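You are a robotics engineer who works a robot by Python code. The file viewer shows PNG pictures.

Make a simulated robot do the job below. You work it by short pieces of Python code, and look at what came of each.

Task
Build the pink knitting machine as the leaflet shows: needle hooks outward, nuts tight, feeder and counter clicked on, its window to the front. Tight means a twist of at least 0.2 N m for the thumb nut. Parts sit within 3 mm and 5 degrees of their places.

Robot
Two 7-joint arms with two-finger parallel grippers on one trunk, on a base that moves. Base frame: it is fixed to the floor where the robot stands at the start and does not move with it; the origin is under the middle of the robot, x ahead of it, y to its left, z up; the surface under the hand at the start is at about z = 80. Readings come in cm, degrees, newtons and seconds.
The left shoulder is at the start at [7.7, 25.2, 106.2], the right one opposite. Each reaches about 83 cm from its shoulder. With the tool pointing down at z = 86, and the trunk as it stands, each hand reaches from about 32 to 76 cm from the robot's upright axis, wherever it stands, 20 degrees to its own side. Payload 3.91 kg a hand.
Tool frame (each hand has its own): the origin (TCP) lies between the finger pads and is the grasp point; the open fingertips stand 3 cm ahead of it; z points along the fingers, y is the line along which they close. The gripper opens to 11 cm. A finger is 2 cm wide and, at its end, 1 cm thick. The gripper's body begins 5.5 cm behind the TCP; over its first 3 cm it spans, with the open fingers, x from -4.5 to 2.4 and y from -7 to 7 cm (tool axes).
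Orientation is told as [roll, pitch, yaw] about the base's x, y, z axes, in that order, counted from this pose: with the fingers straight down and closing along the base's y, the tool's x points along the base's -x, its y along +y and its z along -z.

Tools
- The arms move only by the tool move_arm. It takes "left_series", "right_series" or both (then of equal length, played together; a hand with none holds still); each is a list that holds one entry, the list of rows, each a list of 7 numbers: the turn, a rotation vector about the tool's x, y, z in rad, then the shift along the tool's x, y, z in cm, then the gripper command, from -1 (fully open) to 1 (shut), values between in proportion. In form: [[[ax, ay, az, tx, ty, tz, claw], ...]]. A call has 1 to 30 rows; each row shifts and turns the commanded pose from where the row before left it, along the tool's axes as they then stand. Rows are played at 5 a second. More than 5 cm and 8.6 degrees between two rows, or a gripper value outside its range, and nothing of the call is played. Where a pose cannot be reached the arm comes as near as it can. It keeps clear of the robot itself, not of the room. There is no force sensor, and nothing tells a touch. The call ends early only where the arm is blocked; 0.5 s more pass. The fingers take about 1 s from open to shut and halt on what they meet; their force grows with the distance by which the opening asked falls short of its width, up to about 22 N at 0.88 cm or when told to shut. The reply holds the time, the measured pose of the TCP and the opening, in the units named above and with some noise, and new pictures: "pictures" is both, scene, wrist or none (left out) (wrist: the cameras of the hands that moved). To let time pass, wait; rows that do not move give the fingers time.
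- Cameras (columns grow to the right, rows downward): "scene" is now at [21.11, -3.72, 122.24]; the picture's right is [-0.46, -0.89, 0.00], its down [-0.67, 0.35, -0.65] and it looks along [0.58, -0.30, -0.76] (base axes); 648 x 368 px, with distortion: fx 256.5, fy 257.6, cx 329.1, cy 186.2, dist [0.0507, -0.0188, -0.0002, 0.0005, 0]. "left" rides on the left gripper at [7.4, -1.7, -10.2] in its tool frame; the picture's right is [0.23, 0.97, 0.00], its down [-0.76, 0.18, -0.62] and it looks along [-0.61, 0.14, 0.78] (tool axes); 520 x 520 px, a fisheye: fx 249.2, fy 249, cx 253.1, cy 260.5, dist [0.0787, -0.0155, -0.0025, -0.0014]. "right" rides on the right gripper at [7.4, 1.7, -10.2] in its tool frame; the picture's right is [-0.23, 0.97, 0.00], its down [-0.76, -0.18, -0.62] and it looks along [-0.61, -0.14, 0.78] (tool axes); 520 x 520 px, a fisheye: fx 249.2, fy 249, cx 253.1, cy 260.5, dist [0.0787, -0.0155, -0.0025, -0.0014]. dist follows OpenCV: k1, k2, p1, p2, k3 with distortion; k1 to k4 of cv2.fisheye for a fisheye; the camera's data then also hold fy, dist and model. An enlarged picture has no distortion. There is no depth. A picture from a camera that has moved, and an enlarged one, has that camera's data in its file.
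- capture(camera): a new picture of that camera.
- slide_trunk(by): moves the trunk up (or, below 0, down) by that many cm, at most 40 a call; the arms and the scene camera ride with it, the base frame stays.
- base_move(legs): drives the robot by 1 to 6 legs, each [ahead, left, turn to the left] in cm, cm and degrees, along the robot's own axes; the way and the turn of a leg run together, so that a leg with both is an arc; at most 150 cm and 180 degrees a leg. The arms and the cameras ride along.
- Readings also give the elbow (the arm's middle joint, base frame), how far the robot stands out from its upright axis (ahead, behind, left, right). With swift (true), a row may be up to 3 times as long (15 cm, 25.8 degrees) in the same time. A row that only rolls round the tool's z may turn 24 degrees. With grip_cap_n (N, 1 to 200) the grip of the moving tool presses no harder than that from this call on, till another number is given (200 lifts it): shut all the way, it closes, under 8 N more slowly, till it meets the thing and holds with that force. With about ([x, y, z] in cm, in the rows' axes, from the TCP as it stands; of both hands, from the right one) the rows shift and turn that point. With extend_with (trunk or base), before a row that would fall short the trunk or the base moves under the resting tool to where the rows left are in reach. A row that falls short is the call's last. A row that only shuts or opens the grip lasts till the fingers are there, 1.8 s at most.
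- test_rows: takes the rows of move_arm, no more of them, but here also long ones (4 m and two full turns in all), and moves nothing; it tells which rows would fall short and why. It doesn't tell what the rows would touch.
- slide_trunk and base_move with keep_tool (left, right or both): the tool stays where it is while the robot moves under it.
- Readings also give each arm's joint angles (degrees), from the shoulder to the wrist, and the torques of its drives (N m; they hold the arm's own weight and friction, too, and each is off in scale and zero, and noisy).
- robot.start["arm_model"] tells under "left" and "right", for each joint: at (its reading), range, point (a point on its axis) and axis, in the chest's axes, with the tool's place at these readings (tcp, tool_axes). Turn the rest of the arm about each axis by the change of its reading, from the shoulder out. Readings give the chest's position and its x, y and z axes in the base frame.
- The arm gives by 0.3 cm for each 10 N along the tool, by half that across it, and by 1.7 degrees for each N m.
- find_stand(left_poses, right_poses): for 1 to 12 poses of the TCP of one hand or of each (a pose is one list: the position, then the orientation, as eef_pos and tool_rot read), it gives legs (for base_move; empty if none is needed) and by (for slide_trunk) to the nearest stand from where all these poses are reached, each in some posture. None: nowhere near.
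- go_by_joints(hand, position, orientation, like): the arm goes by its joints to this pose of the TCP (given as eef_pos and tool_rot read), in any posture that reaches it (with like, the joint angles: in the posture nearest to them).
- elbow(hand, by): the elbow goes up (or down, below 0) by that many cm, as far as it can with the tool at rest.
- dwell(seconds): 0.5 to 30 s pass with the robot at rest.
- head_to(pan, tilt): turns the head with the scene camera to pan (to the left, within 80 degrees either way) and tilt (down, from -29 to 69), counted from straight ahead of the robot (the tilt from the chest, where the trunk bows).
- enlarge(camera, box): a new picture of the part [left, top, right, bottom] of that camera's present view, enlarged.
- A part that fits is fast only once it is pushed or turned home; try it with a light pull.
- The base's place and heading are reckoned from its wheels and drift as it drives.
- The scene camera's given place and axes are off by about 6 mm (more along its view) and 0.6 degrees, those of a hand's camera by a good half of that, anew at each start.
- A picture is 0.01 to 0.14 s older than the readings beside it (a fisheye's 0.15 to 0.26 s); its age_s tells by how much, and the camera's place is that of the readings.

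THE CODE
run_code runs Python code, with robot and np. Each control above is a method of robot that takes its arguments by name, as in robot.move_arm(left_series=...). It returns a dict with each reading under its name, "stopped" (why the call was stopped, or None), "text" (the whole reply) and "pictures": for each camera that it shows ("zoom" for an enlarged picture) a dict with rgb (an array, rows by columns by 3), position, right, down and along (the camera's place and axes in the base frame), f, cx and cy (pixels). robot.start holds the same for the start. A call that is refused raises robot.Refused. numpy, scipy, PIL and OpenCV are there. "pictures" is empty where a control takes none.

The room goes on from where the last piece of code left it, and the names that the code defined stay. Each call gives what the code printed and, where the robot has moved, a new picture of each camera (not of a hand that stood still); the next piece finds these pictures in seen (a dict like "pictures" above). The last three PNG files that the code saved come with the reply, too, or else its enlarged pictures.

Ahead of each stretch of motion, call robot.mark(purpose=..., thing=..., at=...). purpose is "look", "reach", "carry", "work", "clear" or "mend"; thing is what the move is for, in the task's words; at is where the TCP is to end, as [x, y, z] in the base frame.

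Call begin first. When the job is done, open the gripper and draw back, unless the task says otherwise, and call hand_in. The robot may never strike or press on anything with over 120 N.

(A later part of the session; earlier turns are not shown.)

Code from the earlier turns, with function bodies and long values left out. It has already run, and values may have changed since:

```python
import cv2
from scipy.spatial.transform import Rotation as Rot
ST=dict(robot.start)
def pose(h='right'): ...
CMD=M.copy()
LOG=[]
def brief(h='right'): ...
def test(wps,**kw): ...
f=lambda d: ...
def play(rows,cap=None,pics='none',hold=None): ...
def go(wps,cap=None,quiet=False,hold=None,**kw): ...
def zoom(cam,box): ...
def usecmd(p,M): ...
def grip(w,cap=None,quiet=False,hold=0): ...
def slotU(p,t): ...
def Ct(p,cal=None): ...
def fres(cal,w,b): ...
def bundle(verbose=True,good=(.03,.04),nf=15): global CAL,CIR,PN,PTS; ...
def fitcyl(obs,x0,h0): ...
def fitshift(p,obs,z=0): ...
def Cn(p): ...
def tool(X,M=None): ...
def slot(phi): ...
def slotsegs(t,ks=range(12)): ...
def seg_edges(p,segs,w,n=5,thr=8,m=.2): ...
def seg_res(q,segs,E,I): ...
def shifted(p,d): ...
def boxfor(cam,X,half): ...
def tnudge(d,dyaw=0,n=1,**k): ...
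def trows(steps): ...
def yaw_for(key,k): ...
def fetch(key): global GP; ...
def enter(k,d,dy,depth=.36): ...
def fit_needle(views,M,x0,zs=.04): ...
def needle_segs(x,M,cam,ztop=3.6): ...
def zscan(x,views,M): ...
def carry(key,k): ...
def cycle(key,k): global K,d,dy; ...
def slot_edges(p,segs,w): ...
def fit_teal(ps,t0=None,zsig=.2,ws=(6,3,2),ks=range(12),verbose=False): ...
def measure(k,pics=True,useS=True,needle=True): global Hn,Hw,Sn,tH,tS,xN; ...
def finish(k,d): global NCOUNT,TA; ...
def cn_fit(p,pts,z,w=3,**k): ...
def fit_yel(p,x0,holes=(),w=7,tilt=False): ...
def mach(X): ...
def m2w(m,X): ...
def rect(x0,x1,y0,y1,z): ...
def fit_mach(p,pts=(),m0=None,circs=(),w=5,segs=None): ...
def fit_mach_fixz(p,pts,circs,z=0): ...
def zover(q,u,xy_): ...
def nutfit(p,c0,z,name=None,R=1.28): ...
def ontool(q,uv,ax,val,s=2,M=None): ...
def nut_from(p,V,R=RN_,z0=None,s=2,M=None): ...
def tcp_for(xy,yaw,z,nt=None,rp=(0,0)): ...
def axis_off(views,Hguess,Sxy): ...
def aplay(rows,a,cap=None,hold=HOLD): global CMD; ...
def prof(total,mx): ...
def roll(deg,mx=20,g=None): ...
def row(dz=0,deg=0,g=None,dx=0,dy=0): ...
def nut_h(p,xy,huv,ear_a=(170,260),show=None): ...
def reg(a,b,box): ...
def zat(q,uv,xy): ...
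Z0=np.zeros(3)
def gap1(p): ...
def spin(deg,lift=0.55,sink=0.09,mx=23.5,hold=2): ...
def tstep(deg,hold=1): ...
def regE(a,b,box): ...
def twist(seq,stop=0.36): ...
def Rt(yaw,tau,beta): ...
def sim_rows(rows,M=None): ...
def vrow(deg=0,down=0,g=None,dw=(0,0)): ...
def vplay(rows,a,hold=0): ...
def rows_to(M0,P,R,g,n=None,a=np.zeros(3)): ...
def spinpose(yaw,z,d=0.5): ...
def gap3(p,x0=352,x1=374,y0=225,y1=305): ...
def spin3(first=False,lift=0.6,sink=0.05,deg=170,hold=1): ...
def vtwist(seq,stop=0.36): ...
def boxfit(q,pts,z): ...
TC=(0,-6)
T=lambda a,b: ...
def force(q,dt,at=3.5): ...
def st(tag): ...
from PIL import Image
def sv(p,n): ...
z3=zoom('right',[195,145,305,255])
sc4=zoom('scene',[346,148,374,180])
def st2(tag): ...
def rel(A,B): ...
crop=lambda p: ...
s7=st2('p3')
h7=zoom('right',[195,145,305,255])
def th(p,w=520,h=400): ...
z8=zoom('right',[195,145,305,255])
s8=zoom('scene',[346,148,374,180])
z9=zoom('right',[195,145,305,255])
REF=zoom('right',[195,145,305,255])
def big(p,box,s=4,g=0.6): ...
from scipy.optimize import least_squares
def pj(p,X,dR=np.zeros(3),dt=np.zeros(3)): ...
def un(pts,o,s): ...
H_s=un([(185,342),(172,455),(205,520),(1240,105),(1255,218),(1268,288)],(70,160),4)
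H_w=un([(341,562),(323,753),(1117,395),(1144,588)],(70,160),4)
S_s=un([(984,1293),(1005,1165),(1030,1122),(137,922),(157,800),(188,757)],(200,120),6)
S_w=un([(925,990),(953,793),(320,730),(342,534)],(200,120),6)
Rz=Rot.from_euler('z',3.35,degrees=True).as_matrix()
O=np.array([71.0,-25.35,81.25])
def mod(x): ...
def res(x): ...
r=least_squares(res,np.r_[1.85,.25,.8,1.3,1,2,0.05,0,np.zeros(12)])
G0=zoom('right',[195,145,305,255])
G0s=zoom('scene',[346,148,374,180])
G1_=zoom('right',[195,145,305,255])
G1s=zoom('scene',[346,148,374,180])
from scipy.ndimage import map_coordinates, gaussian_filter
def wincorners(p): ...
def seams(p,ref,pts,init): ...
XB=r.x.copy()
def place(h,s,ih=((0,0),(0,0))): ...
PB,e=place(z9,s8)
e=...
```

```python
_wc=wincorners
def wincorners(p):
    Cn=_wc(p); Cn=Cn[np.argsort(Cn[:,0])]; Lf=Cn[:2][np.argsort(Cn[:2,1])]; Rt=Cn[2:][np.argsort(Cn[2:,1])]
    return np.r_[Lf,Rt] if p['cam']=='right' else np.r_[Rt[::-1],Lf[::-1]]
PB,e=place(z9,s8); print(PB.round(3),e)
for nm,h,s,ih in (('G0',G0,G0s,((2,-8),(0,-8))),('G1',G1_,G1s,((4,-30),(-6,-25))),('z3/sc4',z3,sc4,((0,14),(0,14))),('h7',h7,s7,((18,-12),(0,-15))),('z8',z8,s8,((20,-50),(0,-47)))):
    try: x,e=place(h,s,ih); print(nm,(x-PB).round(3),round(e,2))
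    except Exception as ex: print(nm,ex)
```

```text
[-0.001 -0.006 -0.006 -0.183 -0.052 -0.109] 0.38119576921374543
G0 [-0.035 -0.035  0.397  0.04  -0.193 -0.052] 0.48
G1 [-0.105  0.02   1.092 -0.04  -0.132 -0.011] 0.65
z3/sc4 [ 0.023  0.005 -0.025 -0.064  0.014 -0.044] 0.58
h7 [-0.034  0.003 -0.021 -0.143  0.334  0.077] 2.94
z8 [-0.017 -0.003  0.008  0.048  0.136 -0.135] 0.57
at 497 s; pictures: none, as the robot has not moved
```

```python
free=np.array(ST['right_joint torques'])
robot.mark(purpose='work',thing='counter (push it home)',at=[71.94,-25.41,85.6])
TR=[]
def meas(tag=''):
    h=zoom('right',[195,145,305,255]); s=zoom('scene',[346,148,374,180])
    zz_=max(0,CMD[2,3]-85.6); x,e=place(h,s,((4*zz_,5-33*zz_),(-6*zz_,5-28*zz_)))
    F=force(ST['right_joint angles'],np.array(ST['right_joint torques'])-free)[0]
    print(tag,'cmd',CMD[:3,3].round(2),'read',pose()[0].round(2),'F',F,'counter',(x-PB).round(3),'fit',round(e,2),'in hand',(wincorners(h)-wincorners(G1_)).mean(0).round(2)); TR.append((h,s,x-PB,F)); return x-PB,F
vplay([vrow(0,0.15,dw=(0.08,-0.02)),vrow(0,0.25),vrow(0,0.25)],Z0,hold=1)
x,F=meas()
```

```text
cmd [ 71.94 -25.41  86.05] read [ 72.06 -25.37  86.12] F [-0.5 -0.2  0.7] counter [-0.045 -0.011  0.567  0.032 -0.326 -0.107] fit 0.64 in hand [0.05 0.02]
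at 498 s; pictures: scene, right, 1086_zoom.png, 1087_zoom.png
```

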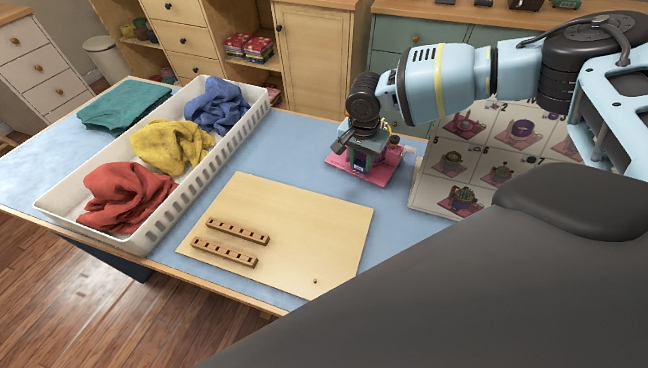

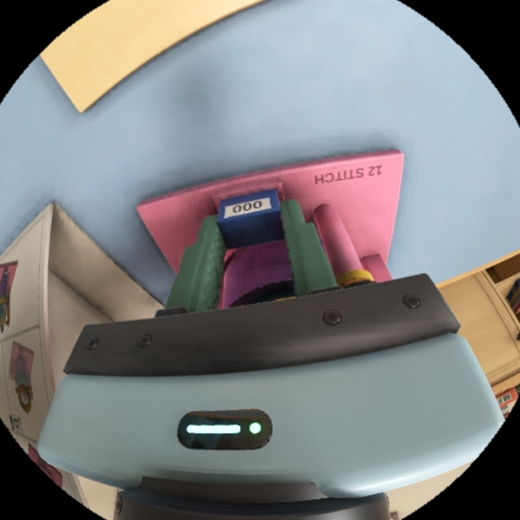

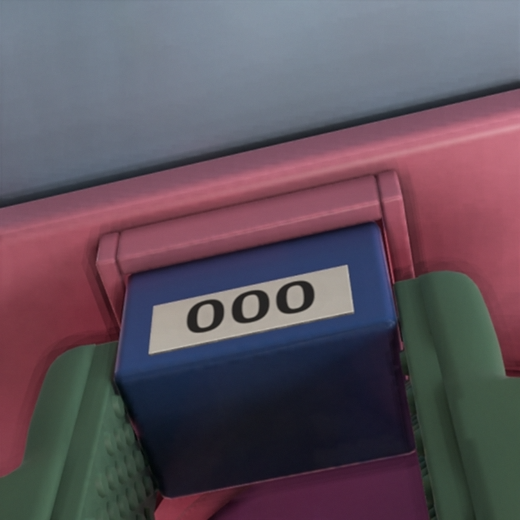

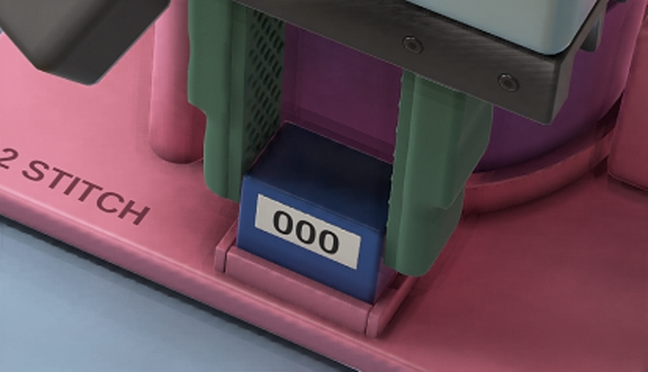

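```python
for d,dw in ((0.25,(0.03,0)),(0.15,(0,0)),(0.12,(0,0)),(0.12,(0,0)),(0.15,(0,-0.02))):
    vplay([vrow(0,d,dw=dw)],Z0,hold=0); x,F=meas()
sv(TR[-1][0],'/tmp/a.png')
```

```text
cmd [ 71.97 -25.41  85.8 ] read [ 71.91 -25.36  85.78] F [-0.1 -0.1  0.6] counter [ 0.002 -0.017  0.241 -0.042 -0.305 -0.186] fit 1.02 in hand [0.06 0.03]
 cmd [ 71.97 -25.41  85.65] read [ 72.02 -25.45  85.59] F [-0.1  0.  -0. ] counter [-0.013 -0.005  0.058 -0.002 -0.126 -0.043] fit 0.42 in hand [ 0.01 -0.02]
 cmd [ 71.97 -25.41  85.53] read [ 72.06 -25.44  85.54] F [-0.8  0.3 -1.6] counter [-0.017  0.002 -0.003  0.069 -0.168 -0.014] fit 0.44 in hand [0.01 0.01]
 cmd [ 71.97 -25.41  85.41] read [ 72.05 -25.44  85.55] F [-0.5  0.7 -4.2] counter [ 0.004  0.     0.002  0.053 -0.097  0.045] fit 0.41 in hand [0.01 0.01]
 cmd [ 71.97 -25.43  85.26] read [ 72.05 -25.45  85.55] F [-0.5  1.2 -6.2] counter [ 0.001 -0.     0.005  0.019 -0.088  0.041] fit 0.44 in hand [-0.04  0.03]
at 500 s; pictures: scene, right, a.png
```

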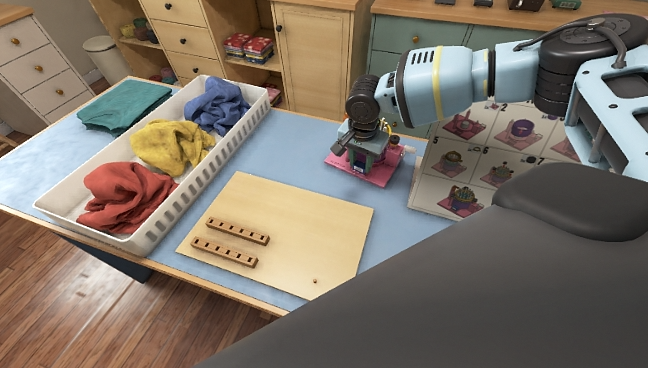

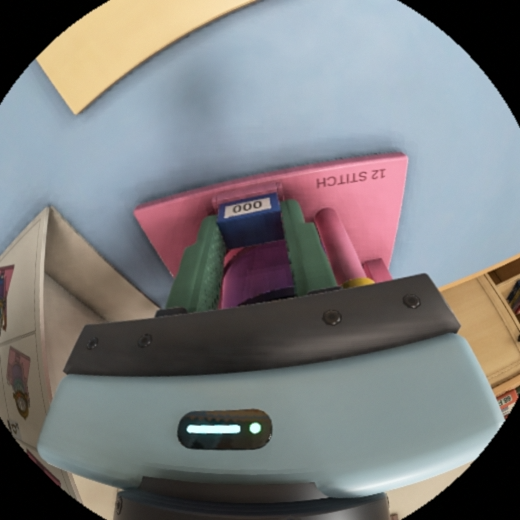

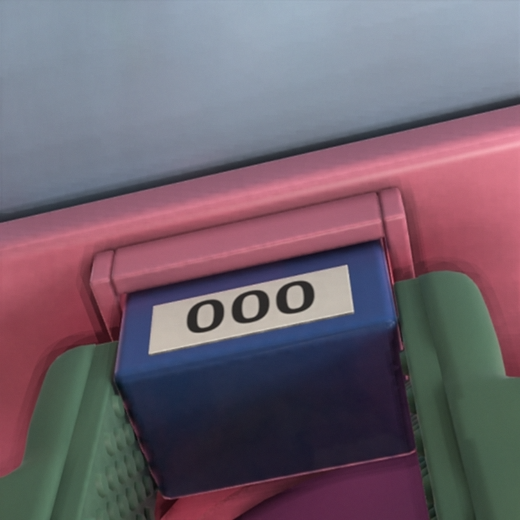

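```python
vplay([vrow(0,0.3,dw=(0,-0.06)),vrow(0,0.3,dw=(0,-0.06))],Z0,hold=4); x,F=meas('push')
vplay([vrow(0,-0.45,dw=(0,0.08)),vrow(0,-0.44,dw=(0,0.06))],Z0,hold=1); x,F=meas('eased')
```

```text
push cmd [ 71.97 -25.55  84.66] read [ 72.   -25.41  85.71] F [ -1.1   1.6 -18.1] counter [ 0.01  -0.001 -0.009 -0.092 -0.022  0.006] fit 0.93 in hand [-0.23  0.86]
eased cmd [ 71.97 -25.41  85.55] read [ 72.08 -25.4   85.67] F [-1.   0.7  1.1] counter [ 0.006 -0.003 -0.    -0.161  0.113  0.021] fit 0.41 in hand [-0.24  0.91]
at 502 s; pictures: scene, 1113_zoom.png, 1116_zoom.png, 1117_zoom.png
```

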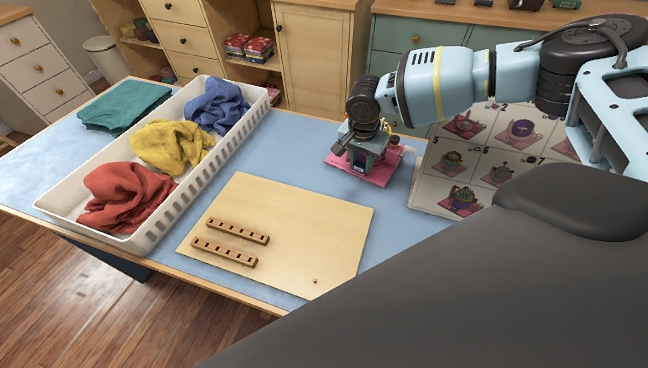

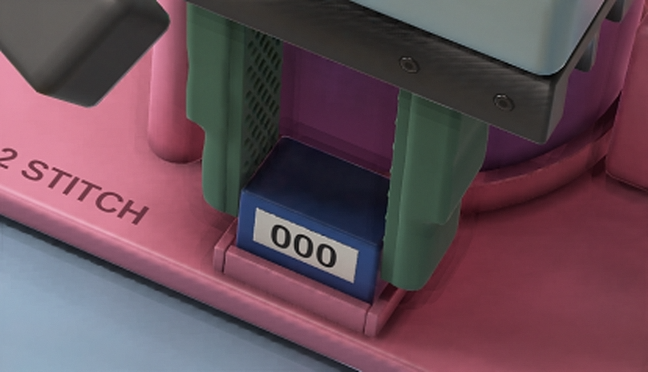

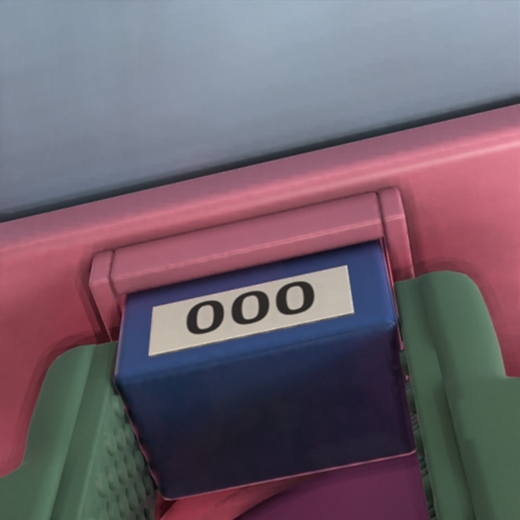

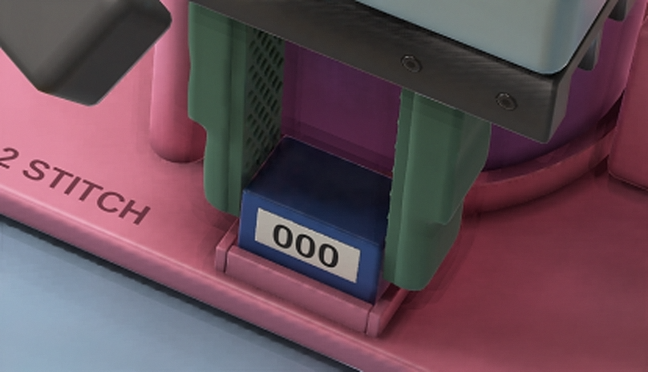

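```python
robot.mark(purpose='work',thing='counter (light pull to try the click)',at=[71.97,-25.41,85.7])
for i in range(2):
    vplay([vrow(0,-0.07)],Z0,hold=1); x,F=meas('pull')
    if x[2]>0.03 or F[2]>3.2: break
sv(TR[-1][0],'/tmp/a.png')
```

```text
pull cmd [ 71.97 -25.41  85.62] read [ 72.08 -25.41  85.66] F [-0.4  0.2  1.6] counter [ 0.006 -0.001 -0.002 -0.133  0.091  0.026] fit 0.4 in hand [-0.29  0.9 ]
pull cmd [ 71.97 -25.41  85.69] read [ 72.08 -25.4   85.67] F [-0.2 -0.   3.5] counter [ 0.007 -0.005 -0.003 -0.237  0.118 -0.014] fit 0.5 in hand [-0.22  0.88]
at 503 s; pictures: scene, a.png
```

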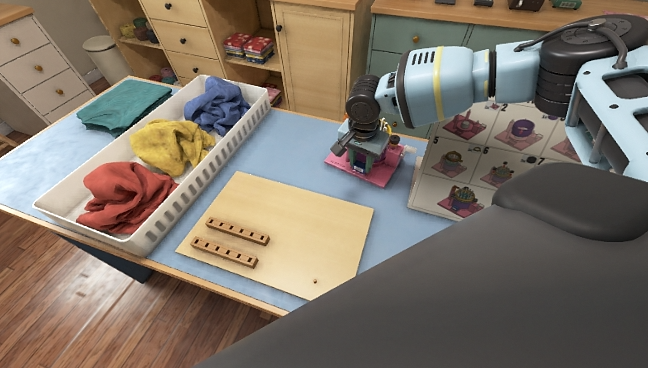

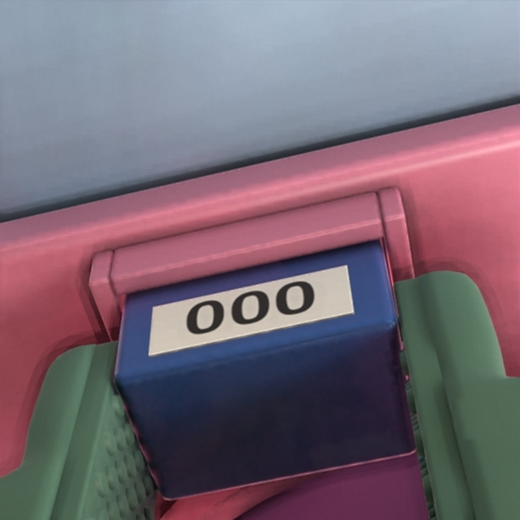

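```python
rr=[robot.capture(camera='right') for i in range(12)]
print([k for k in rr[0]])
if 'right_joint torques' in rr[0]:
    T=np.array([x['right_joint torques'] for x in rr]); print(T.round(2)); print(force(ST['right_joint angles'],T.mean(0)-free)); print([x['time'] for x in rr])
print(free, ST['right_joint torques'])
for l in LOG[-12:]: print(l[0],l[1].round(2),l[3].round(2))
```

```text
['stopped', 'text', 'taken', 'pictures']
[15.11  0.43  7.35 -0.25 -0.13  0.04  0.03] [16.92, 0.01, 8.41, -0.74, -0.11, 0.04, -0.02]
481.6 [ 71.95 -25.43  85.55] [ 71.86 -25.49  85.44]
482.5 [ 71.85 -25.44  85.32] [ 71.86 -25.49  85.19]
485.0 [ 72.06 -25.41  87.56] [ 71.98 -25.47  87.4 ]
485.9 [ 72.08 -25.56  86.77] [ 71.98 -25.63  86.05]
486.6 [ 72.07 -25.64  86.78] [ 71.98 -25.77  85.05]
487.3 [ 72.08 -25.73  86.74] [ 72.02 -25.99  83.95]
491.9 [ 71.85 -25.64  87.5 ] [ 71.82 -25.47  87.35]
492.7 [ 72.04 -25.53  85.57] [ 71.86 -25.39  85.55]
493.9 [ 72.01 -25.5   85.59] [ 71.86 -25.39  85.55]
494.8 [ 71.97 -25.47  85.99] [ 71.86 -25.39  85.95]
495.5 [ 71.97 -25.46  86.  ] [ 71.86 -25.39  85.95]
497.2 [ 71.95 -25.4   86.68] [ 71.86 -25.39  86.7 ]
at 503 s; pictures: none, as the robot has not moved
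```

```python
sc=robot.capture(camera='scene')['pictures']['scene']; print(sc['position'])
for tgt,rp in (([63,-22,108],(0,-10)),([60,-20,106],(0,-15)),([62,-24,110],(0,-12))):
    W=[dict(p=[71.9,-25.42,88.2],yaw=3.1,rp=TC,g=4.1,v=1.5,b=0.6),dict(p=[69.5,-25.3,94],yaw=3.1,rp=TC,g=4.4,b=2.5,v=3),dict(p=tgt,yaw=3.1,rp=rp,g=11)]
    test(W)
```

```text
[ 28.65 -44.5  133.83]
9 every row is in reach
9 every row is in reach
9 every row is in reach
at 503 s; pictures: scene
```

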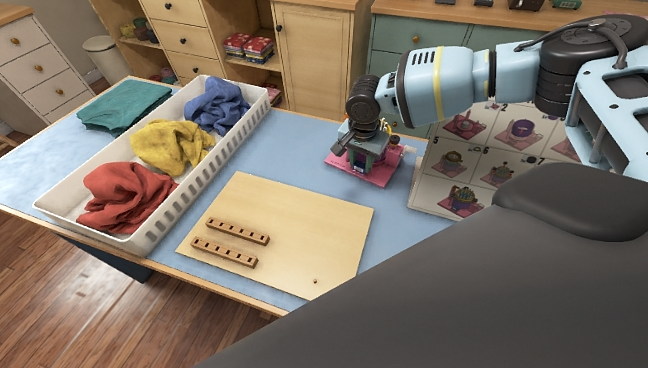

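```python
tgt=[62,-16,104]
robot.mark(purpose='clear',thing='counter',at=tgt)
vplay([vrow(0,0.16),vrow(0,0,g=4.1)],Z0,hold=0)
W=[dict(p=[71.85,-25.42,88.4],yaw=3.1,rp=TC,g=4.1,v=1.6,b=0.6),dict(p=[68.8,-25.3,93.5],yaw=3.1,rp=TC,g=4.4,b=2.5,v=3),dict(p=tgt,yaw=3.1,rp=(0,-15),g=11)]
test(W)
go(W,hold=1)
fin=zoom('scene',[318,112,418,196]); sv(fin,'/tmp/a.png')
```

```text
9 every row is in reach
t 506.7 pos [ 62.094 -16.013 104.269] rpy [ -0.07 -14.54   3.25] err [ 0.094 -0.013  0.269] [-0.09  0.45  0.13] w 10.98 q [132.3, 28.3, -108.6, 86.6, 93.8, -87.9, 114.0] elz 125.97 tq [16.82, -0.19, 7.26, -1.31, -0.22, -0.04, 0.03]
at 507 s; pictures: scene, right, a.png
```

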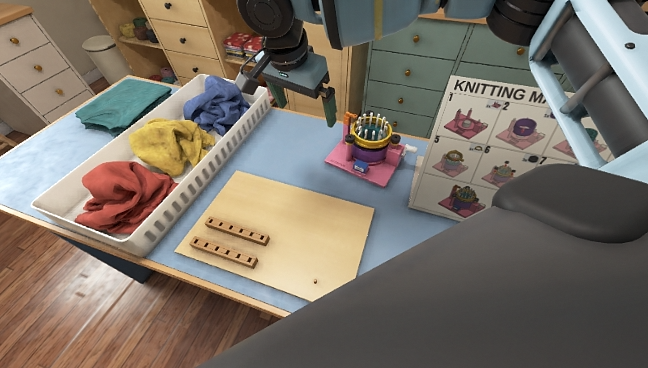

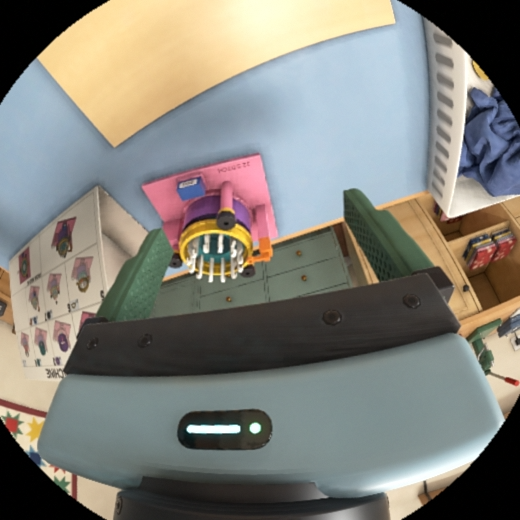

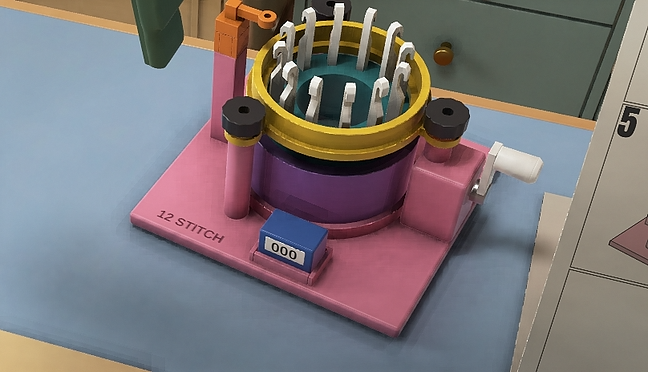

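```python
f1=zoom('scene',[338,106,402,150]); Image.fromarray(f1['rgb']).resize((1296,744),Image.LANCZOS).save('/tmp/a.png')
f2=zoom('right',[160,170,285,295]); Image.fromarray(f2['rgb'][::-1,::-1]).resize((1040,1040),Image.LANCZOS).save('/tmp/b.png')
f3=zoom('scene',[346,148,374,180]); sv(f3,'/tmp/c.png')
w=wincorners(f3); s_=seams(f3,s8,S_s,np.zeros((2,2))); print((w.mean(0)-s_.mean(0)).round(2),(wincorners(s8).mean(0)-seams(s8,s8,S_s,np.zeros((2,2))).mean(0)).round(2))
```

```text
[ 10.29 -47.55] [ 10.24 -47.36]
at 507 s; pictures: a.png, b.png, c.png
```

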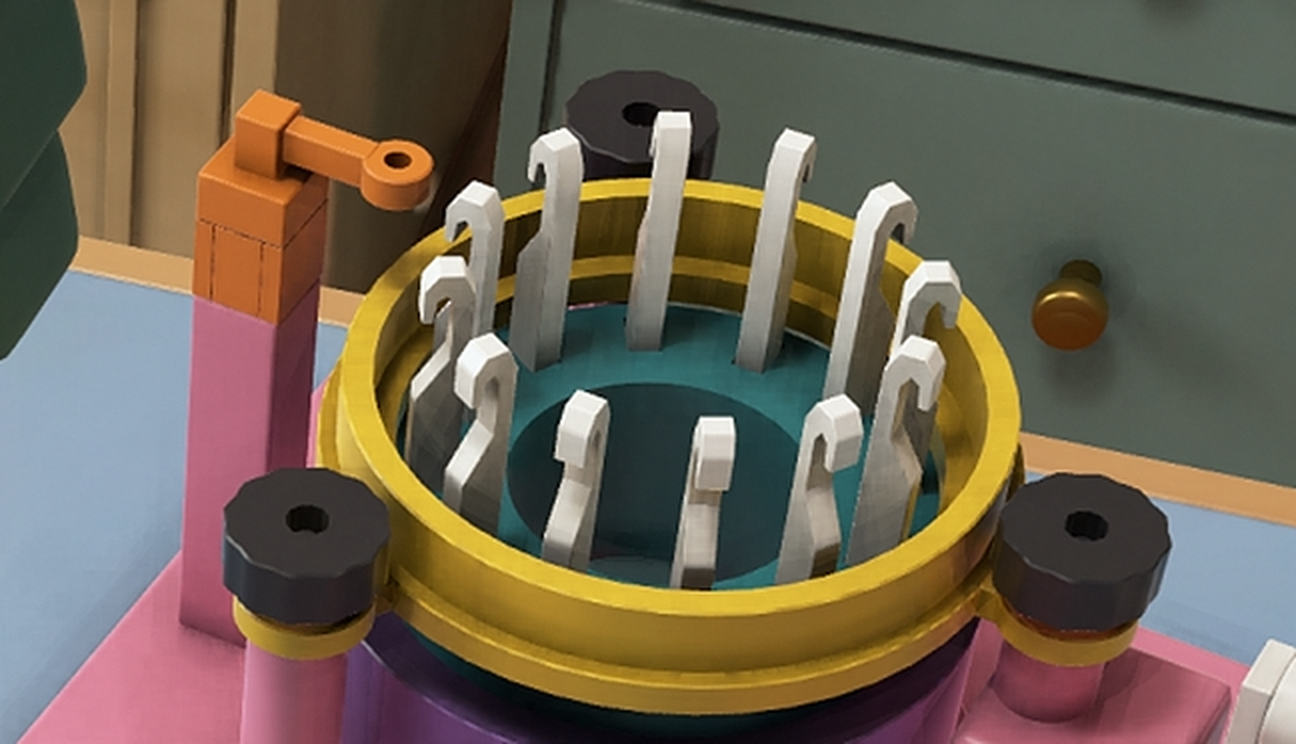

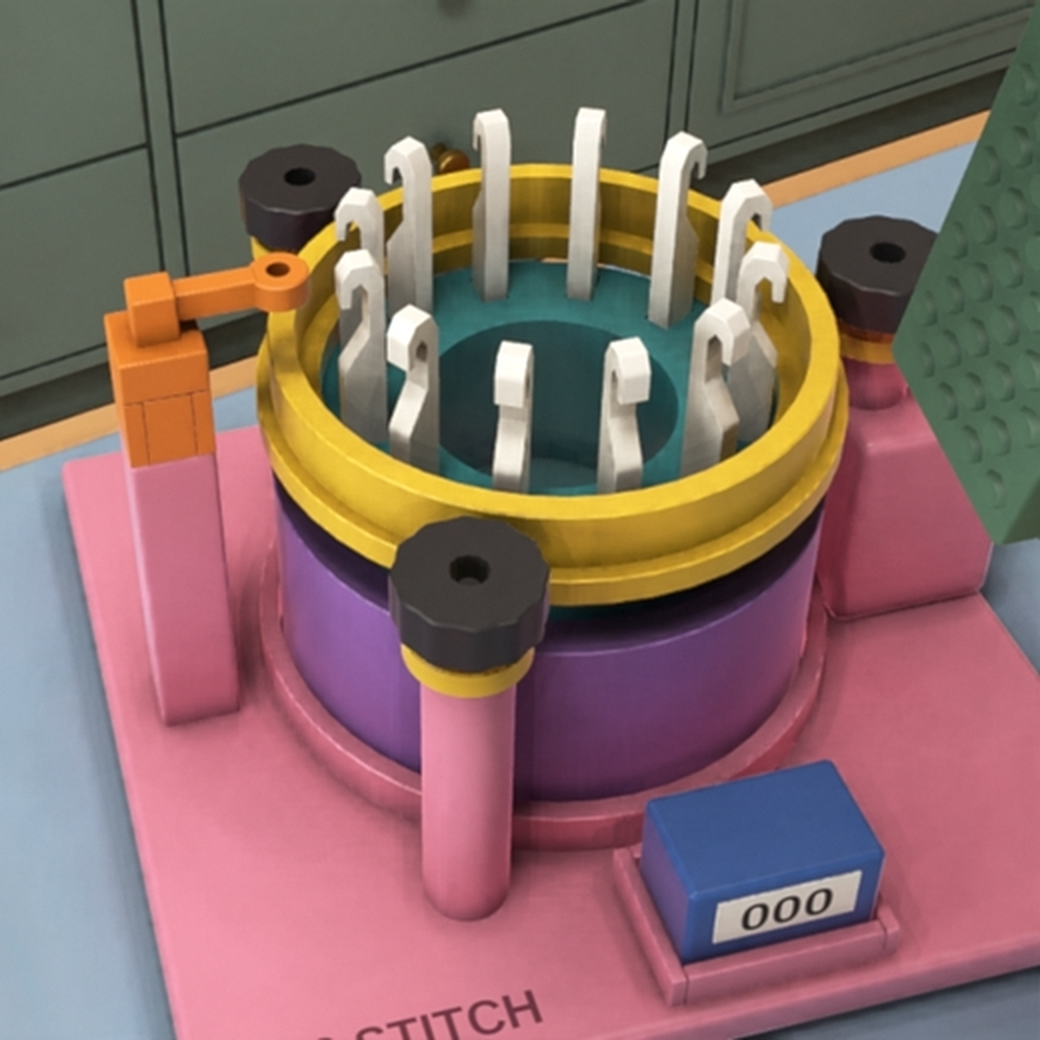

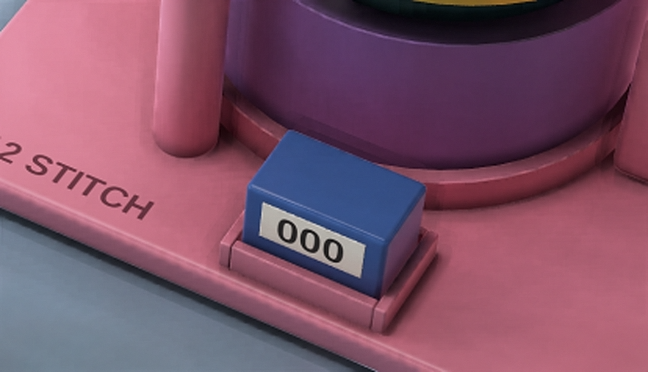

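Request:
hand_in()

```text
Handed in.
```

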